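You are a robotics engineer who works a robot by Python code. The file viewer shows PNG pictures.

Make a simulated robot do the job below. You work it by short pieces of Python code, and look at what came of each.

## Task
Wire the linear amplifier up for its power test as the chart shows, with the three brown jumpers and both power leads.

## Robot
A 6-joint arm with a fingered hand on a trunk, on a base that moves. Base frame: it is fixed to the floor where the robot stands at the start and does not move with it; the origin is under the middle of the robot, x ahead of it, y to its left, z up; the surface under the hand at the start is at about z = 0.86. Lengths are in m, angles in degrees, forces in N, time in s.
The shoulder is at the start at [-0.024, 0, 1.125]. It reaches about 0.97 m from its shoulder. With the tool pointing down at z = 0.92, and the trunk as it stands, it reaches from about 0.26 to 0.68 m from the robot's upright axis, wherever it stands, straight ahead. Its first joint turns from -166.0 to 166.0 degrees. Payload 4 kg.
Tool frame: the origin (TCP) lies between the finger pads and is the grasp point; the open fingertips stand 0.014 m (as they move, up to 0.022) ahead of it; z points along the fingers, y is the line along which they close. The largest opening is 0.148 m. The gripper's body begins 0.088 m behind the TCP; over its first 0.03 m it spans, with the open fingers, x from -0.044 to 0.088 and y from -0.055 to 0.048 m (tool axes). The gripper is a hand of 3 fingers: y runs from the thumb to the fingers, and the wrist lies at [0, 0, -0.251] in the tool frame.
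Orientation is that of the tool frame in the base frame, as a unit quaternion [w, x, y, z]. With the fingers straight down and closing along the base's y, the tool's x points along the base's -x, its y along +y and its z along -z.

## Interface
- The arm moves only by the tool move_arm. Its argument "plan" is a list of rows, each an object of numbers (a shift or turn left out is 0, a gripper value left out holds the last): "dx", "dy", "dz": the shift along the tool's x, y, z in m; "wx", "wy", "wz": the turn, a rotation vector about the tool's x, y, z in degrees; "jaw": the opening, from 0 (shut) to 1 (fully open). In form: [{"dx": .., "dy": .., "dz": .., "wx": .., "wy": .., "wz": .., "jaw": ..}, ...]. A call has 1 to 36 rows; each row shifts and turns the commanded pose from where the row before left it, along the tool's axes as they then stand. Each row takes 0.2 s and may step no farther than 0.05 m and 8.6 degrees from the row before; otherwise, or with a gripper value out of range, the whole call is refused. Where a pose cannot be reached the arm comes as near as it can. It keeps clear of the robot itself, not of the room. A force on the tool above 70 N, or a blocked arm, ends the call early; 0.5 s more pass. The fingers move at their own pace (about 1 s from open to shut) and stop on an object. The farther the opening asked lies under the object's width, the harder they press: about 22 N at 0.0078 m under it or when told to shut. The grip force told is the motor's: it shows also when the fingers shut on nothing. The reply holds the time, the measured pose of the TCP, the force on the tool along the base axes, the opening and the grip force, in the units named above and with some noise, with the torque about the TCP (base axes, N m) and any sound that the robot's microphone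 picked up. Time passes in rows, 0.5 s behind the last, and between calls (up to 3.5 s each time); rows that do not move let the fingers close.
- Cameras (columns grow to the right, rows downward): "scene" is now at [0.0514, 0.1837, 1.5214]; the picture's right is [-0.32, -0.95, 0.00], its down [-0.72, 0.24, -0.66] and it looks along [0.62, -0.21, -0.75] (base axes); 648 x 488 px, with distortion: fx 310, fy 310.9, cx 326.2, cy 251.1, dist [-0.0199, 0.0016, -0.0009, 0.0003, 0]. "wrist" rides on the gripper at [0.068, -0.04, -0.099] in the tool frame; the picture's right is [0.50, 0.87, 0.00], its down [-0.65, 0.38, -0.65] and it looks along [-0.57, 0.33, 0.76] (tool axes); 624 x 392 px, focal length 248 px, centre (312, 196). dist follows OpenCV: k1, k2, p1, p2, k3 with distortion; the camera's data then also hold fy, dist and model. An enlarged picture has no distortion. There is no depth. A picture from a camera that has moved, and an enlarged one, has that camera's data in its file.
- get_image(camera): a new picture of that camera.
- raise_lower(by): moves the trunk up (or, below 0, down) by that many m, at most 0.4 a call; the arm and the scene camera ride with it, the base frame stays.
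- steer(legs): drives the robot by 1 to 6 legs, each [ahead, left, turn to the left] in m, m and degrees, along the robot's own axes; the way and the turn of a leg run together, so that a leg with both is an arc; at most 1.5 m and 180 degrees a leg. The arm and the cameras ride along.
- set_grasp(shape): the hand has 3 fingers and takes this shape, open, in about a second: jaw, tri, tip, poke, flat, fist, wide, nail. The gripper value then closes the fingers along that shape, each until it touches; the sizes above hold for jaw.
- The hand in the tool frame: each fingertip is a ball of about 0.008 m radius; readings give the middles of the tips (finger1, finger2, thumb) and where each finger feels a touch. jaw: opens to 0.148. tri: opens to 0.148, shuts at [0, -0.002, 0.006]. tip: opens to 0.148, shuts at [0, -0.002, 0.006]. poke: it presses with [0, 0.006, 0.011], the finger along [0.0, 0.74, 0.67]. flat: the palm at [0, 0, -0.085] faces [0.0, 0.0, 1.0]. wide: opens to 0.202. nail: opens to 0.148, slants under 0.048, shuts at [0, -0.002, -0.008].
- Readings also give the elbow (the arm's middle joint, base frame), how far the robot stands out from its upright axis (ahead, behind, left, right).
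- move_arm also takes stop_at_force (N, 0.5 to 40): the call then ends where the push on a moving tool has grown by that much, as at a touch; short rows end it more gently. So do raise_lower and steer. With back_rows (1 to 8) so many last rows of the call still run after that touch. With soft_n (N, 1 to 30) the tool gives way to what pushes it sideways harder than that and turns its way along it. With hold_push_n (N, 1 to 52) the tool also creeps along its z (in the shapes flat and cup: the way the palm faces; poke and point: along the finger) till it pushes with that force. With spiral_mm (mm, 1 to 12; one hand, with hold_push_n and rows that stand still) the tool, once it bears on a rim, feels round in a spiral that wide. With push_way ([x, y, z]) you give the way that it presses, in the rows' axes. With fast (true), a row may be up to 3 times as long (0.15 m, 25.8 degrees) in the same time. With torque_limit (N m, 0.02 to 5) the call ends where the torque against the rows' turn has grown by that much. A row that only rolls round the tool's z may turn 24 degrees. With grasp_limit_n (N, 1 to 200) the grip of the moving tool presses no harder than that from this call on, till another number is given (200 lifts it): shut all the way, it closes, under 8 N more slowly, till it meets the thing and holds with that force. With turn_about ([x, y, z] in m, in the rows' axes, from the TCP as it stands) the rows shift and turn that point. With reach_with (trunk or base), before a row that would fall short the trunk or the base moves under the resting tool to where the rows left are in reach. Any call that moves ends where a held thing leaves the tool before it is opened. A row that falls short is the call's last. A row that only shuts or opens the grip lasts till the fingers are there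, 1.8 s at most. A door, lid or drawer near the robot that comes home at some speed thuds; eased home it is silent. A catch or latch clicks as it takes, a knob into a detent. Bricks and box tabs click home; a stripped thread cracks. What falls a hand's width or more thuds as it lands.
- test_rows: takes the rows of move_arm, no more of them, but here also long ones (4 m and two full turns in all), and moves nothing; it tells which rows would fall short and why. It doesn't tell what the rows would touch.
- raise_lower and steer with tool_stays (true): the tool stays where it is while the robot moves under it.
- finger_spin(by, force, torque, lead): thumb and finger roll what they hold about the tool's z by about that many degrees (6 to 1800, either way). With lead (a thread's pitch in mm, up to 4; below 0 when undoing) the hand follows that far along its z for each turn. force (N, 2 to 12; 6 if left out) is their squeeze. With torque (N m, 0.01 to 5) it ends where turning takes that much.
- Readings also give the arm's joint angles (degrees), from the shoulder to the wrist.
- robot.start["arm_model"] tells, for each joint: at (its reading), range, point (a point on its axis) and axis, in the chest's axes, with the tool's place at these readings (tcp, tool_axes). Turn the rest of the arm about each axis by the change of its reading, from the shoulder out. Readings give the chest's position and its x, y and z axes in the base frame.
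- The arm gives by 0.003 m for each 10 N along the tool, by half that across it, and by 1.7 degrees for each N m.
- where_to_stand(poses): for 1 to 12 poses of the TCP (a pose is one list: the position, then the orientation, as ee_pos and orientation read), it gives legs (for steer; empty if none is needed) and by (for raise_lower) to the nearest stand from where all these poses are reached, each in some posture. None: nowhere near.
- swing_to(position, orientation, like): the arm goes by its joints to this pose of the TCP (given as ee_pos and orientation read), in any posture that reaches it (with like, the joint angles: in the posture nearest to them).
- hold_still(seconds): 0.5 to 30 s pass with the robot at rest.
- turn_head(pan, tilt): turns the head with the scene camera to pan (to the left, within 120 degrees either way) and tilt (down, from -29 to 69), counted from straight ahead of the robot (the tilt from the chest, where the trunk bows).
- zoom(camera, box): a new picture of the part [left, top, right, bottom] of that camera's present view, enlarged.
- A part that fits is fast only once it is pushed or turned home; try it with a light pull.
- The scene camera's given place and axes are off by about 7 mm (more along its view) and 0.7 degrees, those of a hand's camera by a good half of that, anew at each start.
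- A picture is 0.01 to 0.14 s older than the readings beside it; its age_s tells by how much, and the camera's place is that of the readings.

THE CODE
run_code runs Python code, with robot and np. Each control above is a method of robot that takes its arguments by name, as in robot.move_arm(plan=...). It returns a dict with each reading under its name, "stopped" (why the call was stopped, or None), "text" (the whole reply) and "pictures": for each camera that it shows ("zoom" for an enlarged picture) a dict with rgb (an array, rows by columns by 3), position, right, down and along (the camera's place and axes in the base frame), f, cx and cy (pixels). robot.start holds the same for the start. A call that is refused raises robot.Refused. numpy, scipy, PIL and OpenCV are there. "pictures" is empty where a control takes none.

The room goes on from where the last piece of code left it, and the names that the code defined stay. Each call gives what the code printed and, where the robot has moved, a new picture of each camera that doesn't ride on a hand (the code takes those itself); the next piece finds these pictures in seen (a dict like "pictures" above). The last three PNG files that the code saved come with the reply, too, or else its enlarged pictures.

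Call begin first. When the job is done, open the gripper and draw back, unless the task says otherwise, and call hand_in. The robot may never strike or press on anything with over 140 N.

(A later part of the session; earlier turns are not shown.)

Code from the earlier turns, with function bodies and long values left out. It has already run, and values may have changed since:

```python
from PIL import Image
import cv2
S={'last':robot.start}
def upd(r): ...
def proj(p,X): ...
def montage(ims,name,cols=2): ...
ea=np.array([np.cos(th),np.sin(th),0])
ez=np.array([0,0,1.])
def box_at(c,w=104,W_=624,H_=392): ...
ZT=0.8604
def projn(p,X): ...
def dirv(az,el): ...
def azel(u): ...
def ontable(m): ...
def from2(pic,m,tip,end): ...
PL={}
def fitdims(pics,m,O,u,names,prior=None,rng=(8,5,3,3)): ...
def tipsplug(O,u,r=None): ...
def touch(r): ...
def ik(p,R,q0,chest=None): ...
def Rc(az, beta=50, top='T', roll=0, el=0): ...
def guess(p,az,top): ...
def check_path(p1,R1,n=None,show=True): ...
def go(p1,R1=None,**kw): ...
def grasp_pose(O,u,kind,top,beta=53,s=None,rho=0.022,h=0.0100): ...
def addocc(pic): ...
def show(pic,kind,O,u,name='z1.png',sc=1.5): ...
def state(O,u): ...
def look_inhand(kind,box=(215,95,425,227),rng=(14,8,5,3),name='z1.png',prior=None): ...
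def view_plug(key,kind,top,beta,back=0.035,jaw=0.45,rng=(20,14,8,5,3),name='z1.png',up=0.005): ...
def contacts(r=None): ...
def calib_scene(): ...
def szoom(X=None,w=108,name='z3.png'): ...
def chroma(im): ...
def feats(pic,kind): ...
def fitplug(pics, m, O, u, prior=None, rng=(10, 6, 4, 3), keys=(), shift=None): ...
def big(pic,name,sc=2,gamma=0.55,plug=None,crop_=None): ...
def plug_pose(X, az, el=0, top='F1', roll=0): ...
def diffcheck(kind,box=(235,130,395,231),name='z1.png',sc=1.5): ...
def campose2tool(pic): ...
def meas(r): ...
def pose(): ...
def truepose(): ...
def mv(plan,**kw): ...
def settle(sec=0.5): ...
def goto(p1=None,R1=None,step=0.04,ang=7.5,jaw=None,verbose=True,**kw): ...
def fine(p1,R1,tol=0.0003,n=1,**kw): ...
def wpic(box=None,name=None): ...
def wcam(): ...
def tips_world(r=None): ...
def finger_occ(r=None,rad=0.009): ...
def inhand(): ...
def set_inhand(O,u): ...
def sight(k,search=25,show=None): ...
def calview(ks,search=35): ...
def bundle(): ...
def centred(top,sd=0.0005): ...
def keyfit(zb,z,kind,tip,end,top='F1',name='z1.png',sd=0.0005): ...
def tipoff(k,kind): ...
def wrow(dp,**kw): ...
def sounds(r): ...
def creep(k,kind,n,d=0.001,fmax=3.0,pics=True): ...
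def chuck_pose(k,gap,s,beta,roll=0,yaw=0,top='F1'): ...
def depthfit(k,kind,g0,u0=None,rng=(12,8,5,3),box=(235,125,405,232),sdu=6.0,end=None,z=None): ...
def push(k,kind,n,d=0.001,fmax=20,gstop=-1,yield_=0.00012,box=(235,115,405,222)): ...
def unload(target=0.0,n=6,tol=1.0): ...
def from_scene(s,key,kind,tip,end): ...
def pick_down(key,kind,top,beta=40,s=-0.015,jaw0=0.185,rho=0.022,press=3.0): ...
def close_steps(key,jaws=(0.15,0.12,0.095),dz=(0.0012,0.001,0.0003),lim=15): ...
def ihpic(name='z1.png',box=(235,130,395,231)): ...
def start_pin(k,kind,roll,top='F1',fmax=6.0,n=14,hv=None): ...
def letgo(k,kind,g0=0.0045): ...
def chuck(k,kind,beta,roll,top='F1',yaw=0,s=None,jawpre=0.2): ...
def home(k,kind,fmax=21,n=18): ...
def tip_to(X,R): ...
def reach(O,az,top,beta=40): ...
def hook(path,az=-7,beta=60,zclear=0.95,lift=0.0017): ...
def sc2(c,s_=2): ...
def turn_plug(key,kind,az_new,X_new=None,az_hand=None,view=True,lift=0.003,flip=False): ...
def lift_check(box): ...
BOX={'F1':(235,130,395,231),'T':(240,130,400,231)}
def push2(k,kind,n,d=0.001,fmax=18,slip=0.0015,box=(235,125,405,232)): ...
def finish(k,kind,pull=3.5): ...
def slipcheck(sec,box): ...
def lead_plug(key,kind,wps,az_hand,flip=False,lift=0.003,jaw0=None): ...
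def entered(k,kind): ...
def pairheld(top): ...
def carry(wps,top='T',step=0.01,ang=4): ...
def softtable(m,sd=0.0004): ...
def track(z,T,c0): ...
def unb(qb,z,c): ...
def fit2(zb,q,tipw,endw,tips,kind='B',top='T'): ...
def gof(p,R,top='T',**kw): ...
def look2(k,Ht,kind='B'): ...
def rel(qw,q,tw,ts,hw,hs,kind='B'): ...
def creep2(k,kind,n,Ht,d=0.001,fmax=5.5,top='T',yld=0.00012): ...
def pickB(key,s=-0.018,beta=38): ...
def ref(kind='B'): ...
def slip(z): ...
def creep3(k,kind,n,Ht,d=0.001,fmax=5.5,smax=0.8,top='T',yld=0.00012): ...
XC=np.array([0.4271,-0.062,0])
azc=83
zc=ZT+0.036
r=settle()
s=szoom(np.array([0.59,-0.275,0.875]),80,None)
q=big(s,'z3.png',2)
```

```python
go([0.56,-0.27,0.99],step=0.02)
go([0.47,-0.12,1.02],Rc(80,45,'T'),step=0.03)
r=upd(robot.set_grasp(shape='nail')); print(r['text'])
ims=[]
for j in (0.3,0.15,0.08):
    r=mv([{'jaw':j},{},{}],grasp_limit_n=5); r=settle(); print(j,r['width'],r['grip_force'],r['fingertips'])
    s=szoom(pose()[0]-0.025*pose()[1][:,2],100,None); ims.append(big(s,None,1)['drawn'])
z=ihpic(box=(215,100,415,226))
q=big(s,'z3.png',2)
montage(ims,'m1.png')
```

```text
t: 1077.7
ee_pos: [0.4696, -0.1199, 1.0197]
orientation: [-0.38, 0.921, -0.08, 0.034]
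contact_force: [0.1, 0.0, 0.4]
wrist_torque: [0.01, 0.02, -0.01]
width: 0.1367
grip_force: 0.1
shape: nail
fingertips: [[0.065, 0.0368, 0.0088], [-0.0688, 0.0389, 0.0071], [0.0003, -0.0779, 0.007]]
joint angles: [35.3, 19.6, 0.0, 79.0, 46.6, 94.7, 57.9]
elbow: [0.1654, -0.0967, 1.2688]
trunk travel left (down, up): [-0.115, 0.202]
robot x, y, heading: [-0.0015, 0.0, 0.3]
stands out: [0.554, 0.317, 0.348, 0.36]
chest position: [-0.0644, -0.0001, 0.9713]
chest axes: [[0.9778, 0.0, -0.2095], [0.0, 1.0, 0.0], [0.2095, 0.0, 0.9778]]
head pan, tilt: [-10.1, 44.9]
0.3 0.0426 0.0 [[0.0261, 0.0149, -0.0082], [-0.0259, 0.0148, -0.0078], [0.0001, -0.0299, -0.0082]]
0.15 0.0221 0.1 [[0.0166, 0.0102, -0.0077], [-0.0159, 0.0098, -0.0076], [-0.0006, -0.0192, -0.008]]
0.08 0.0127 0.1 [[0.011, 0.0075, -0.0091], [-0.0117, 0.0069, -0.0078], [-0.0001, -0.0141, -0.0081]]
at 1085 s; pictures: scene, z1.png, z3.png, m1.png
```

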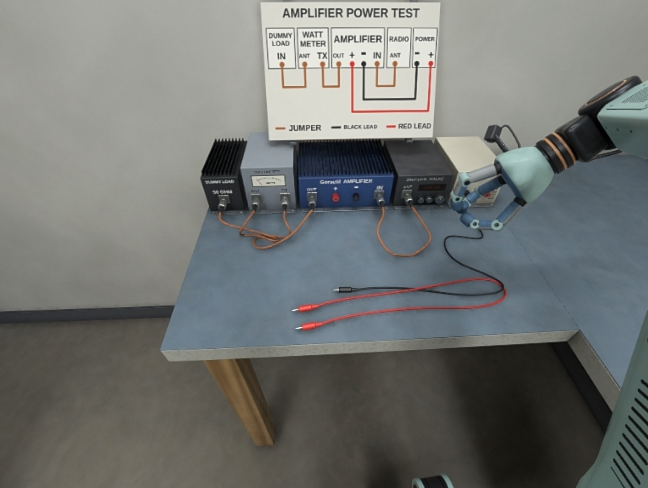

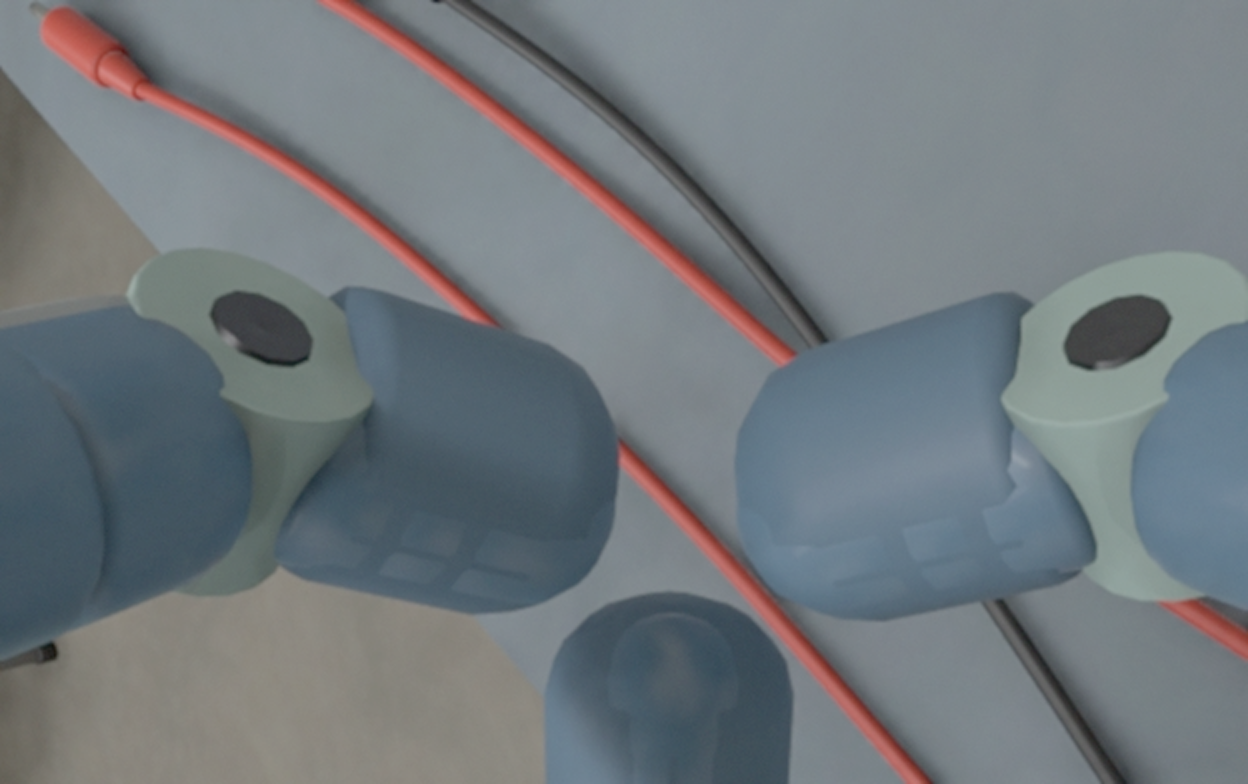

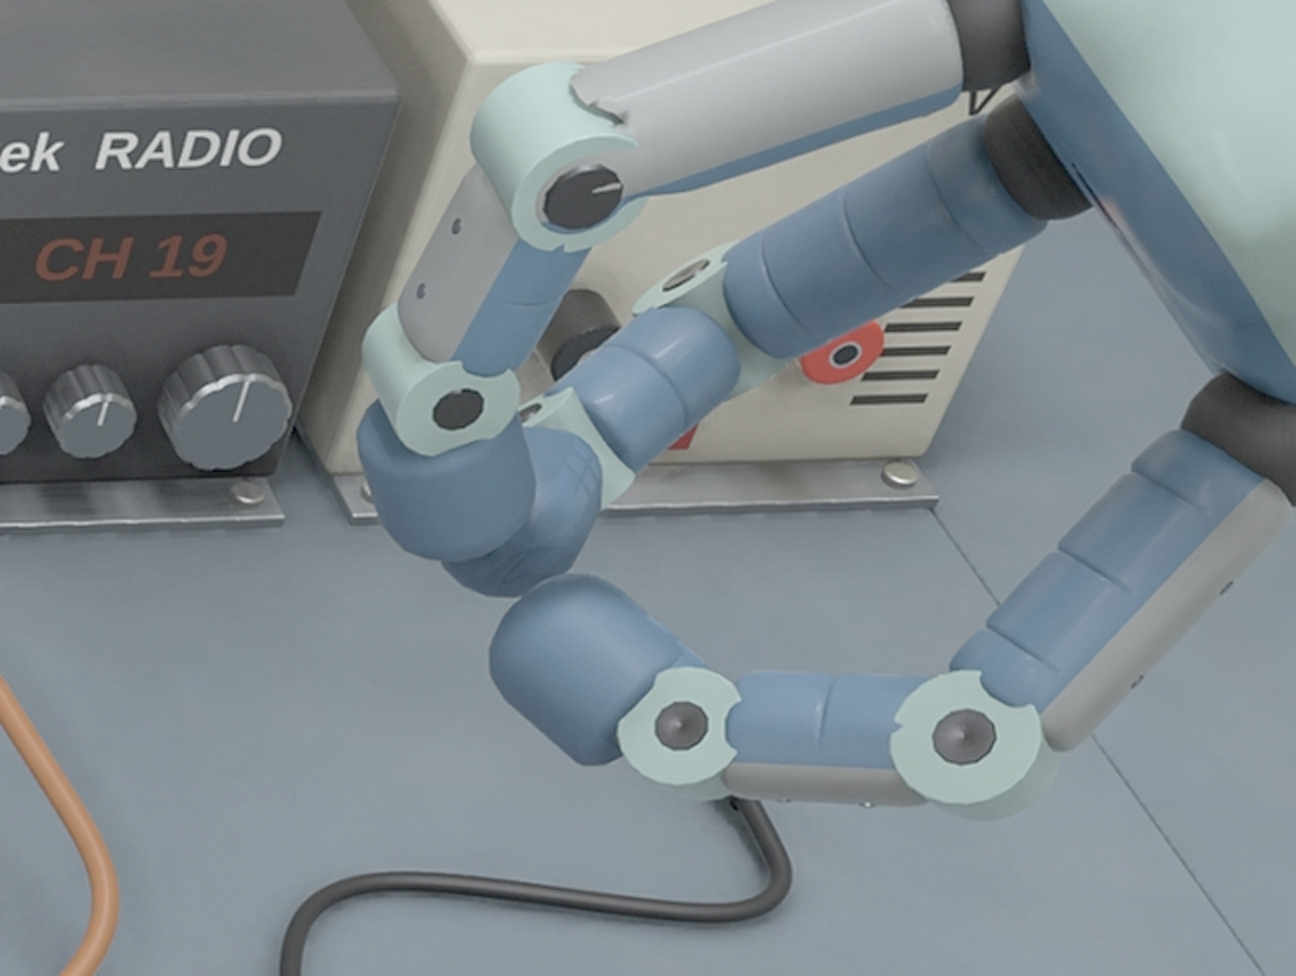

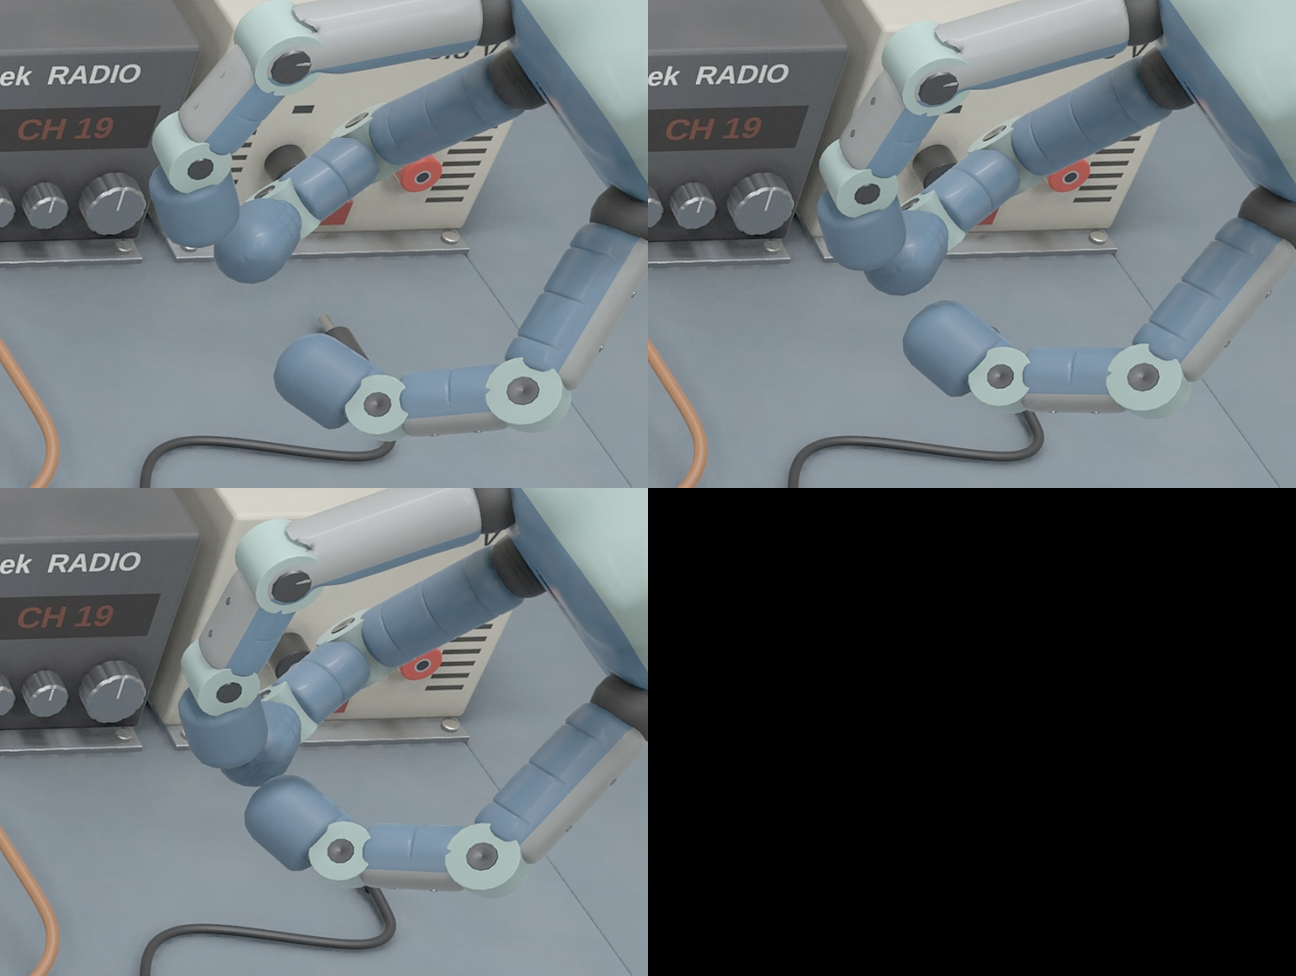

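```python
r=upd(robot.set_grasp(shape='jaw')); mv([{'jaw':0.4}],grasp_limit_n=15)
go([0.50,-0.20,1.04],Rc(40,40,'T'),step=0.03)
go([0.53,-0.33,0.98],Rc(5,38,'T'),step=0.03)
s=szoom(np.array([0.595,-0.275,0.866]),70,None); q=big(s,'z3.png',2); S['q']=q; S['s']=s
```

```text
at 1091 s; pictures: scene, z3.png
```

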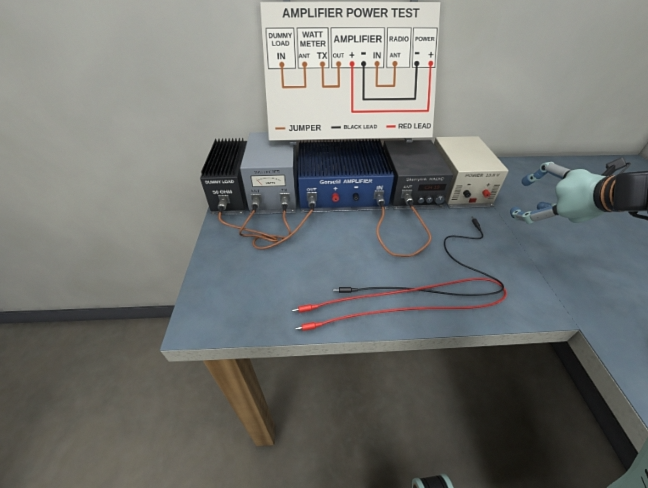

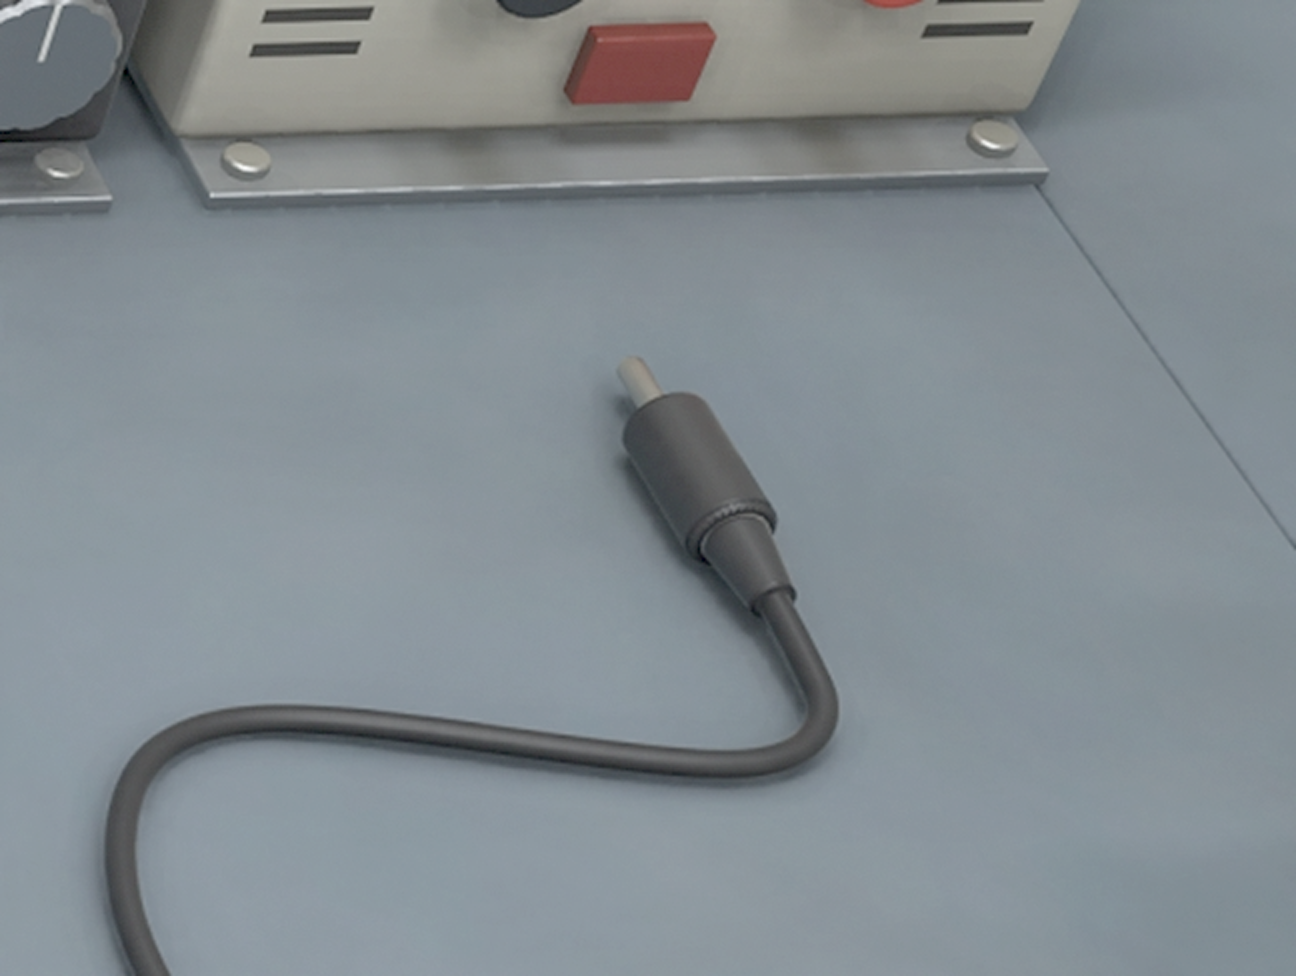

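```python
from_scene(S['s'],'Ka','B',unb(q,S['s'],(629,357)),unb(q,S['s'],(773,601)))
go([0.49,-0.22,0.98],Rc(45,38,'T'),step=0.03)
R=Rc(83,38,'T'); fine(np.array([0.4271,-0.062,0.877])-0.035*R[:,2]+[0,0,0.012],R,jaw=0.45,step=0.03)
X=np.array([0.4271,-0.062,ZT+0.005])
z=wpic(box_at(proj(wcam(),X),170)); qw=big(z,None,2); s=szoom(X,70,None); q=big(s,None,2)
for p_,nm in ((qw,'z1.png'),(q,'z3.png')):
    im=p_['drawn'].copy()
    for t in np.arange(-0.03,0.031,0.01):
        for zz,az,c in ((0.0062,92,(255,255,0)),(0.002,70,(0,255,255))):
            x=proj(p_,np.array([0.4271,-0.062,ZT+zz])+t*dirv(az,0)); cv2.circle(im,(int(round(x[0])),int(round(x[1]))),4 if abs(t)<1e-6 else 2,c,-1)
    Image.fromarray(im).save(nm)
```

```text
Ka [ 0.6096 -0.2867  0.8656] [-7.8  0.1] 0.0518 0.14
at 1096 s; pictures: scene, z1.png, z3.png
```

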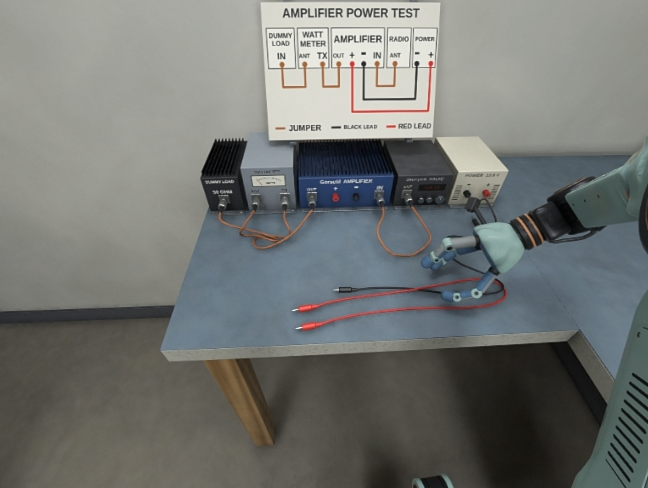

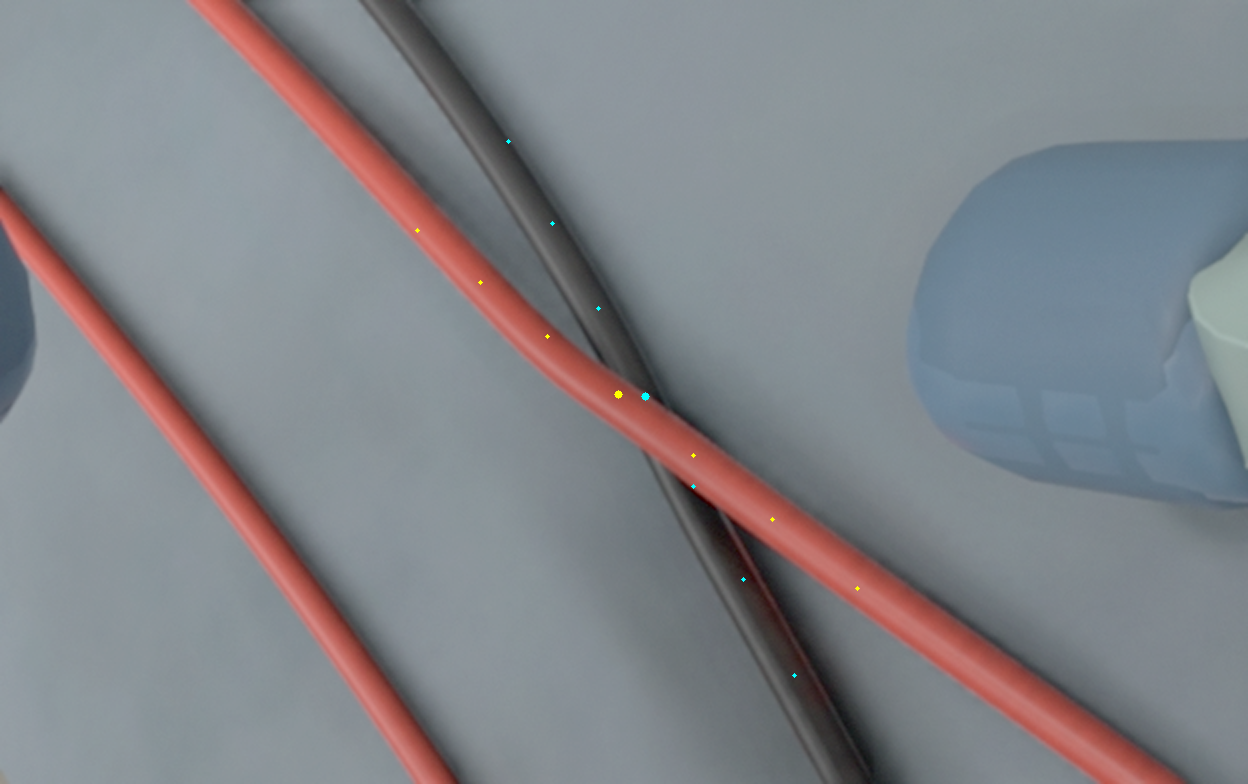

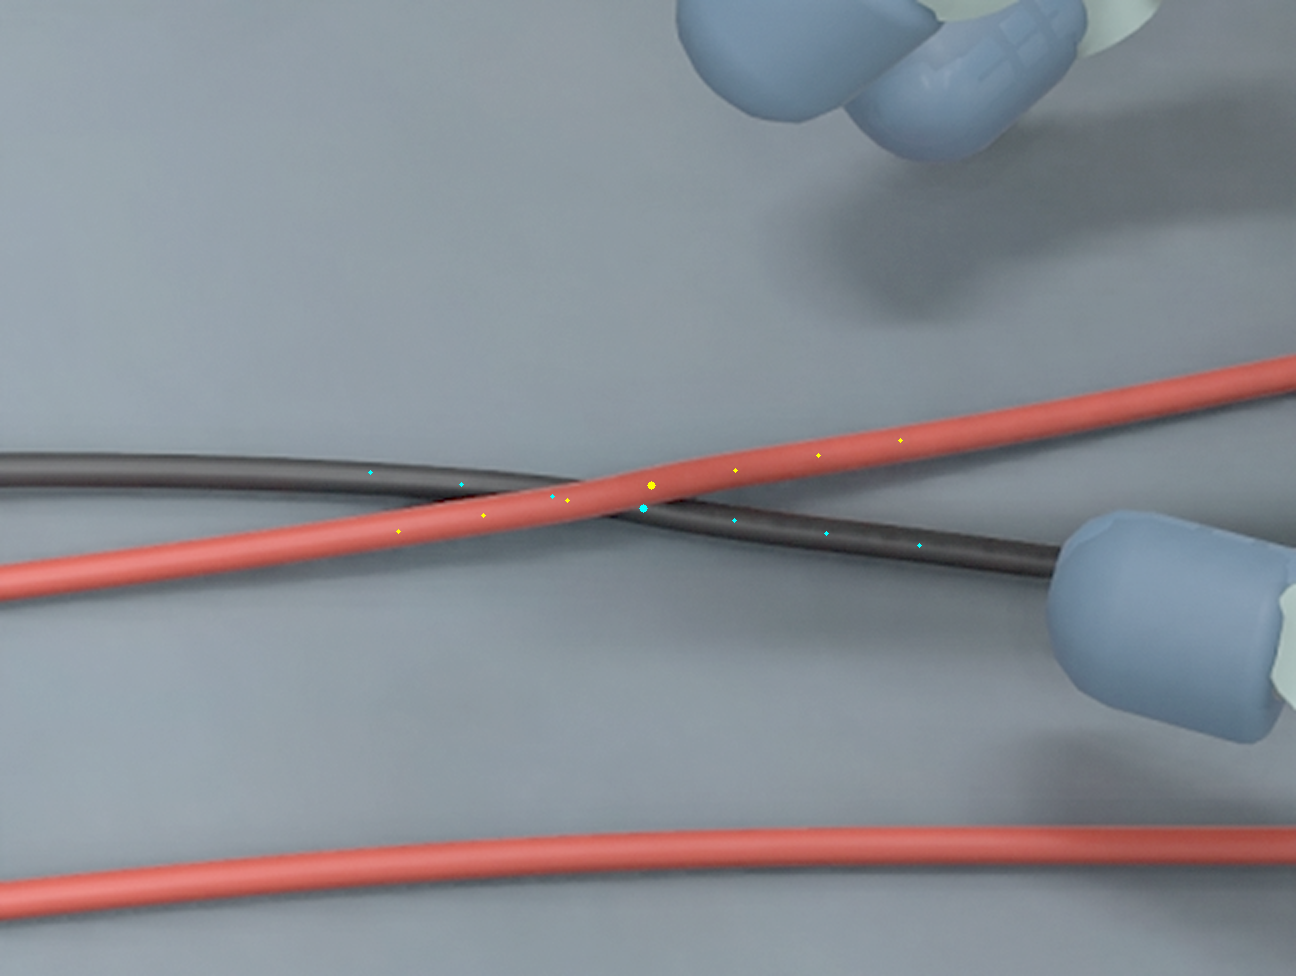

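```python
go(pose()[0]+[0,0,0.04],step=0.02)
go([0.50,-0.22,0.97],Rc(40,38,'T'),step=0.03)
go([0.55,-0.28,0.94],Rc(-5,38,'T'),step=0.03)
z=view_plug('Ka','B','T',38,up=0.008,jaw=0.4,rng=(16,12,8,5,3),name='z2.png')
def pickB(key,s=-0.018,beta=38):
    mv([{}],grasp_limit_n=15)
    pick_down(key,'B','T',beta=beta,s=s,jaw0=0.15,rho=0.019,press=3.0)
    for j,d in ((0.11,.0015),(0.085,.001),(0.06,.0007),(0.038,0.0012)):
        r=mv([wrow([0,0,-d],jaw=j),{}],grasp_limit_n=15); state(*PL[key])
    for i in range(3):
        if S['last'].get('mean force',[0,0,0])[2]>3: break
        r=mv([wrow([0,0,-0.001]),{},{}])
    print(r['grip_force'],r['width'],r['fingertips'],r.get('touch'))
    set_inhand(*PL[key])
pickB('Ka')
r=gof(pose()[0]+[0,0,0.014],pose()[1],step=0.003); r=state(*inhand()); print(r['fingertips'])
ihpic(box=BOX['T'])
```

```text
Ka [ 0.6079 -0.2843  0.8653] [-7.3111  0.3319] 0.37 [34.2, 16.7, 0.0, 107.6, 102.2, 25.1, 65.9]
w 0.0214 g 0.0 ['mean force: [0.76, 0.19, 5.98]', 'touch: [[0.0194, 0.0157, 0.0109], [-0.019, 0.0164, 0.0115], -]']
[[-18.6, -15.3, 3.5], [-18.1, 16.4, 3.8], [-0.9, 0.6, 25.8]]
w 0.0157 g 0.1 ['mean force: [0.96, -0.67, 4.65]', 'touch: [[0.016, 0.0139, 0.0109], [-0.0149, 0.0144, 0.0105], -]']
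[[-17.7, -13.3, 2.8], [-17.0, 14.4, 2.9], [-2.6, 0.4, 22.8]]
w 0.0134 g 0.0 ['mean force: [1.14, -0.51, 4.44]', 'touch: [[0.013, 0.011, 0.0092], [-0.0136, 0.012, 0.0099], -]']
[[-17.9, -12.0, 4.2], [-16.7, 12.4, 3.6], [-4.9, 0.8, 19.0]]
w 0.012 g 8.6 ['mean force: [-0.36, 0.0, 0.64]', 'touch: [[0.0051, 0.0054, 0.0052], [-0.0047, 0.0037, 0.005], [-0.0015, -0.0025, 0.0062]]']
[[-17.1, -11.2, 4.7], [-16.4, 10.1, 4.3], [-12.2, -0.4, 12.6]]
w 0.0122 g 15.2 ['mean force: [-0.01, -0.3, 3.81]', 'touch: [[0.0061, 0.0035, 0.006], [-0.0056, 0.003, 0.005], [-0.0003, -0.0016, 0.0048]]']
[[-17.0, -11.0, 4.5], [-16.3, 10.1, 4.4], [-12.8, -0.0, 12.3]]
15.0 0.0121 [[0.0109, 0.0025, 0.0033], [-0.0102, 0.0021, 0.0039], [0.0, -0.0063, 0.0018]] [[0.0053, 0.0039, 0.0051], [-0.0048, 0.0029, 0.0055], [-0.0008, -0.0021, 0.0046]]
w 0.0108 g 15.0 ['mean force: [-0.2, -0.06, -0.77]', 'touch: [[0.0049, 0.0051, 0.0078], [-0.0049, 0.0043, 0.0086], [0.0005, -0.0005, 0.0063]]']
[[-17.4, -9.2, 3.5], [-16.2, 10.4, 4.1], [-14.4, 0.1, 9.9]]
[[0.0094, 0.0033, 0.0034], [-0.0102, 0.0021, 0.0039], [0.0001, -0.0035, 0.0018]]
at 1121 s; pictures: scene, z2.png, z1.png
```

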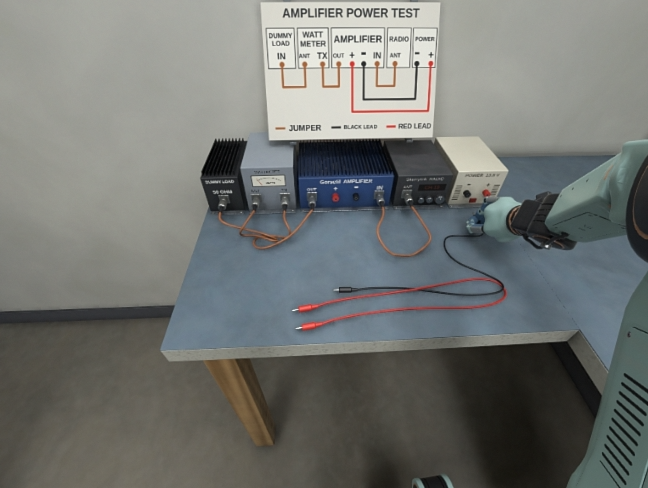

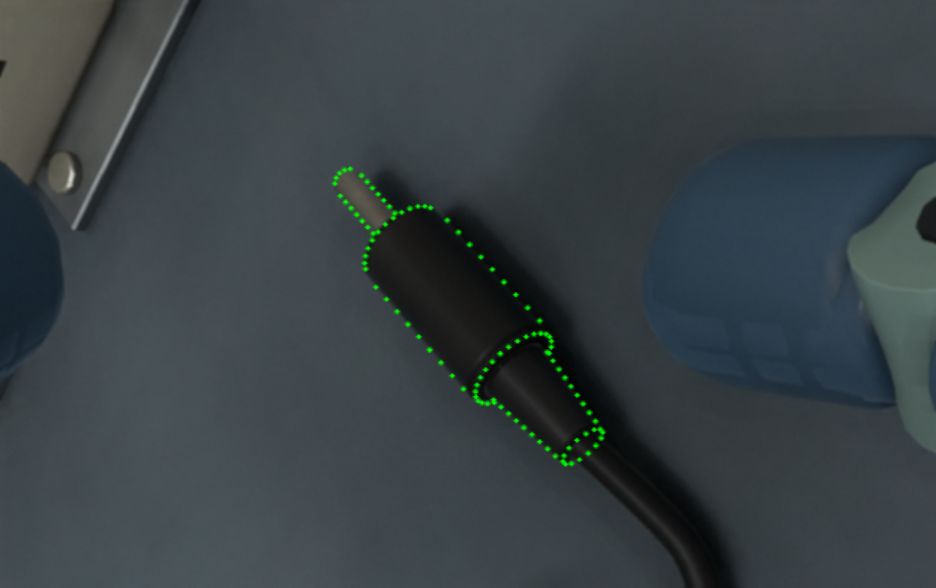

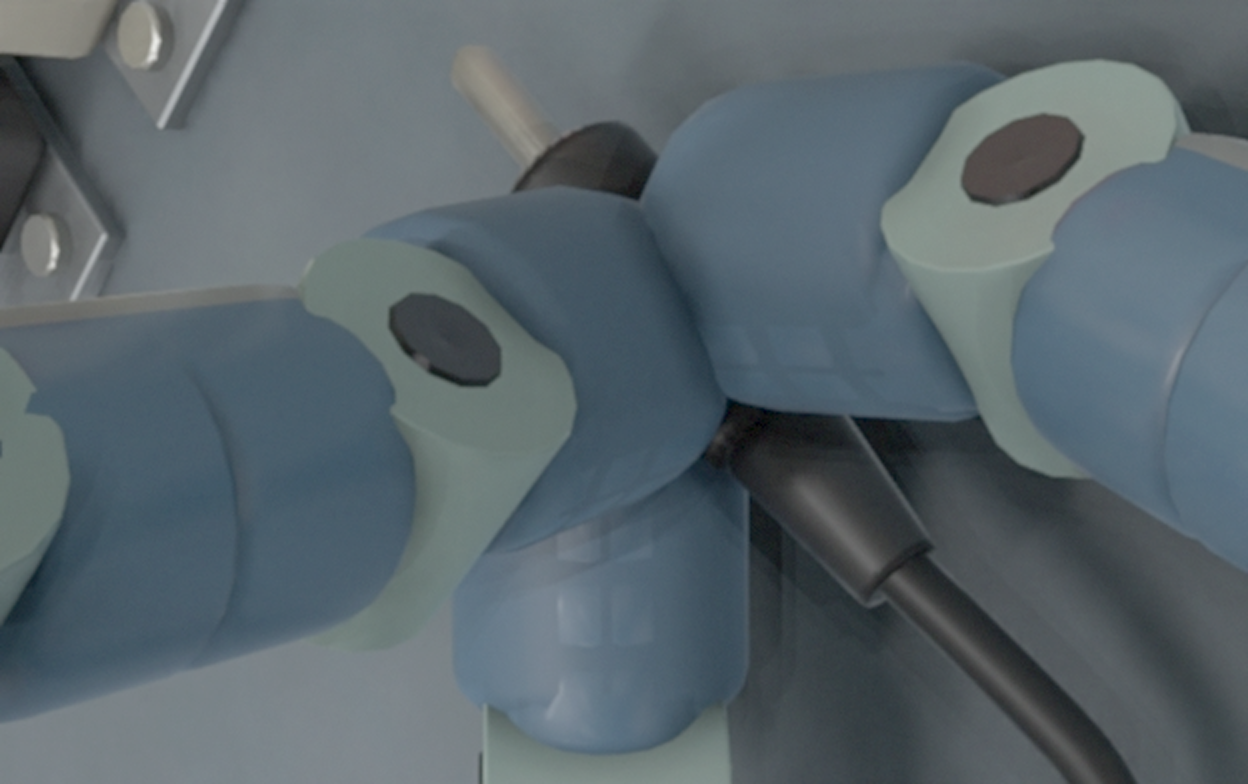

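```python
z0=S['z']; g0=np.log(z0['rgb'].astype(np.float32).sum(2)+30)
T1=g0[245:315,405:485]; T2=g0[12:62,215:275]
for i in range(3):
    z=wpic(list(BOX['T'])); r=S['last']
    print(track(z,T1,(405,245)),track(z,T2,(215,12)),r['grip_force'],r['width'],r['fingertips'],r.get('touch'))
    r=settle(0.7)
ihpic(box=BOX['T'])
s=szoom(inhand()[0],54,None); q=big(s,'z3.png',2); S['q']=q
```

```text
(array([0, 0]), 0.9941467046737671) (array([0, 0]), 0.9910873174667358) 15.0 0.0108 [[0.0094, 0.0033, 0.0034], [-0.0102, 0.0021, 0.0039], [0.0001, -0.0035, 0.0018]] [[0.0049, 0.0051, 0.0078], [-0.0049, 0.0043, 0.0086], [0.0005, -0.0005, 0.0063]]
(array([-1,  4]), 0.9508596062660217) (array([ 3, -3]), 0.9758188724517822) 14.6 0.0107 [[0.0094, 0.0033, 0.0034], [-0.0102, 0.0034, 0.0046], [0.0001, -0.0036, -0.001]] [[0.0044, 0.0058, 0.0091], [-0.0044, 0.0042, 0.0085], [0.0014, 0.0015, 0.0041]]
(array([0, 5]), 0.9702492952346802) (array([ 4, -3]), 0.9740443229675293) 14.8 0.0107 [[0.0094, 0.0033, 0.0034], [-0.0102, 0.0034, 0.0046], [-0.0002, -0.0025, 0.0002]] [[0.0051, 0.0055, 0.0083], [-0.0048, 0.0052, 0.0092], [-0.0007, 0.0017, 0.0046]]
at 1124 s; pictures: scene, z1.png, z3.png
```

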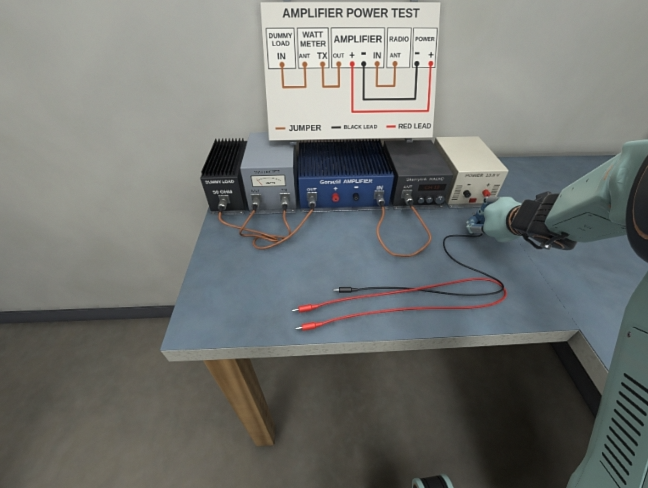

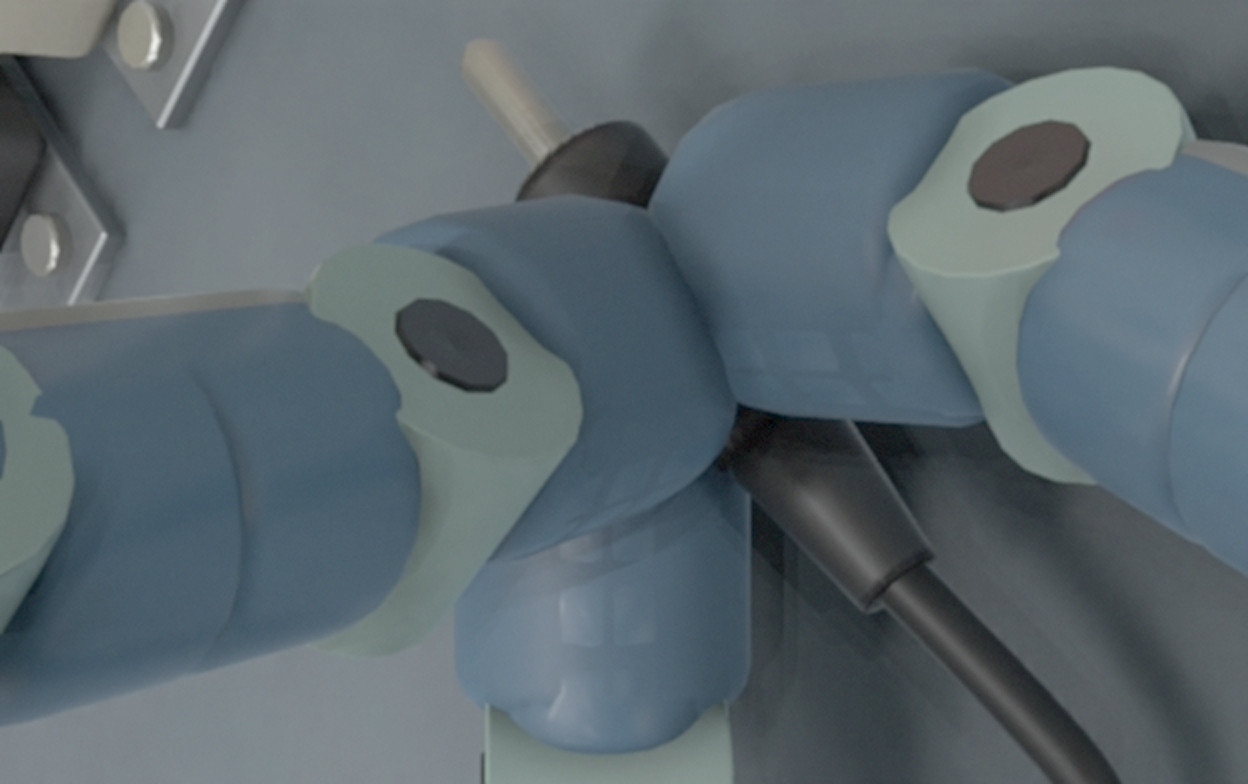

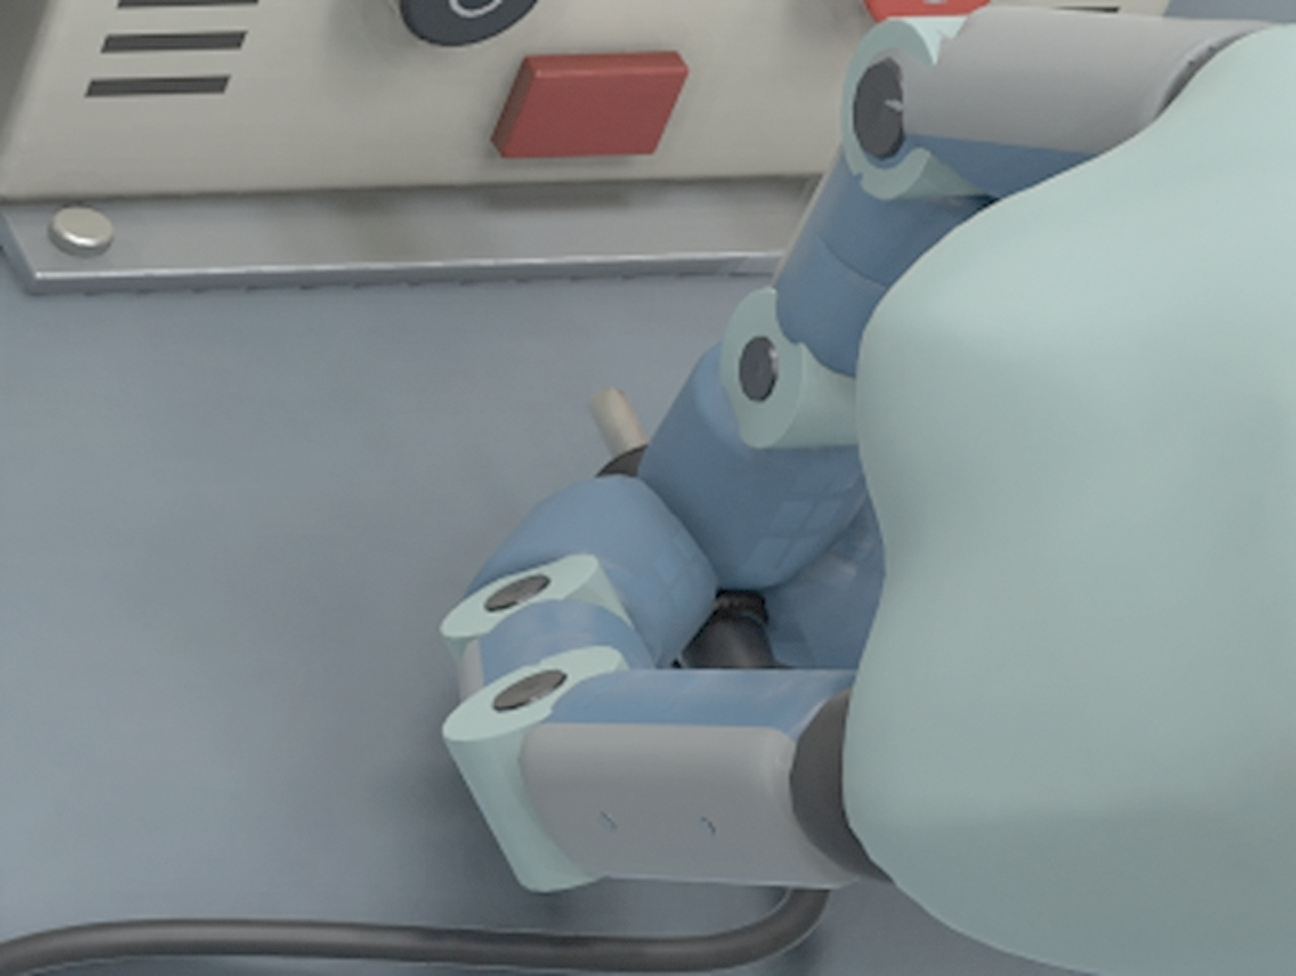

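```python
gof(pose()[0]-[0,0,0.008],pose()[1],step=0.003)
for i in range(8):
    r=mv([wrow([0,0,-0.001]),{},{}],grasp_limit_n=8 if i>=2 else 15); print(pose()[0][2].round(4),r['ee_pos'][2],r['grip_force'],r.get('mean force'),r['fingertips'])
    if r.get('mean force',[0,0,0])[2]>7: break
r=gof(pose()[0]+[0,0,0.016],pose()[1],step=0.004); r=settle(); print(r['grip_force'],r['width'],r['fingertips'],r.get('touch'))
za=big(wpic(list(BOX['T'])),None,1)['drawn']
PM_=np.array([0,0.003,0.0045])
def pair_pose(X,az,beta=38,roll=0):
    R=Rc(az,beta,'T',roll); return np.array(X)-R@PM_,R
zc=ZT+0.036; XC=np.array([0.4269,-0.061,0])
ok=True
for X,az in [((0.575,-0.28,zc),5),((0.535,-0.275,zc),25),((0.478,-0.235,zc),50),((0.437,-0.135,zc),75),(XC+[0,0,zc-0.004],83)]:
    p,R=pair_pose(X,az); assert check_path(p,R,show=False); r=gof(p,R,step=0.016,ang=6)
    if not pairheld('T'): ok=False; print('lost at',X); break
if ok:
    settle(); gof(*pair_pose(XC+[0,0,ZT+0.022],83),step=0.005); r=settle(); print(r['joint angles'],r['grip_force'],r['width'],r['fingertips'],r.get('touch'),r['mean force'])
zb=big(wpic(list(BOX['T'])),None,1)['drawn']; montage([za,zb],'m1.png')
s=szoom(pose()[0]-0.008*ez,70,None); q=big(s,'z3.png',2); S['q']=q
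```

```text
0.8776 0.8797 15.5 [0.24, 0.38, 0.11] [[0.0094, 0.0033, 0.0034], [-0.0102, 0.0034, 0.0046], [-0.0002, -0.0025, 0.0002]]
0.8766 0.8776 15.5 [0.11, 0.56, 0.06] [[0.0094, 0.0033, 0.0034], [-0.0102, 0.0034, 0.0046], [-0.0002, -0.0025, 0.0002]]
0.8756 0.876 7.8 [0.57, -0.14, 1.82] [[0.0099, 0.0015, 0.0041], [-0.01, 0.0022, 0.0042], [-0.0001, -0.0062, 0.0024]]
0.8746 0.8762 7.9 [-0.05, -0.17, 1.7] [[0.0099, 0.0015, 0.0041], [-0.01, 0.0022, 0.0042], [-0.0001, -0.0062, 0.0024]]
0.8736 0.8754 8.2 [0.45, -0.04, 3.6] [[0.0112, 0.0005, 0.003], [-0.01, 0.0007, 0.0027], [-0.0001, -0.0062, 0.0024]]
0.8726 0.8753 8.2 [0.0, -0.2, 4.57] [[0.0112, 0.0005, 0.003], [-0.01, 0.0007, 0.0027], [-0.0001, -0.0062, 0.0024]]
0.8716 0.875 7.9 [0.69, -0.25, 6.81] [[0.0112, 0.0005, 0.003], [-0.01, 0.0007, 0.0027], [-0.0001, -0.0062, 0.0024]]
0.8706 0.8741 8.1 [0.64, -0.17, 8.56] [[0.0112, 0.0005, 0.003], [-0.01, 0.0007, 0.0027], [-0.0001, -0.0062, 0.0024]]
7.9 0.0114 [[0.0107, 0.0027, 0.003], [-0.0106, 0.0022, 0.004], [-0.0001, -0.0062, 0.0024]] [[0.0063, 0.0052, 0.008], [-0.0053, 0.0037, 0.008], None]
[32.1, 22.5, 0.0, 101.8, 51.9, 81.7, 38.3] 8.0 0.0083 [[0.0107, 0.0027, 0.003], [-0.0094, 0.0018, 0.0052], [0.0, -0.0046, 0.0023]] [[0.0062, 0.0047, 0.0099], [-0.0044, 0.0029, 0.0095], None] [-0.03, 0.09, -0.16]
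at 1146 s; pictures: scene, m1.png, z3.png
```

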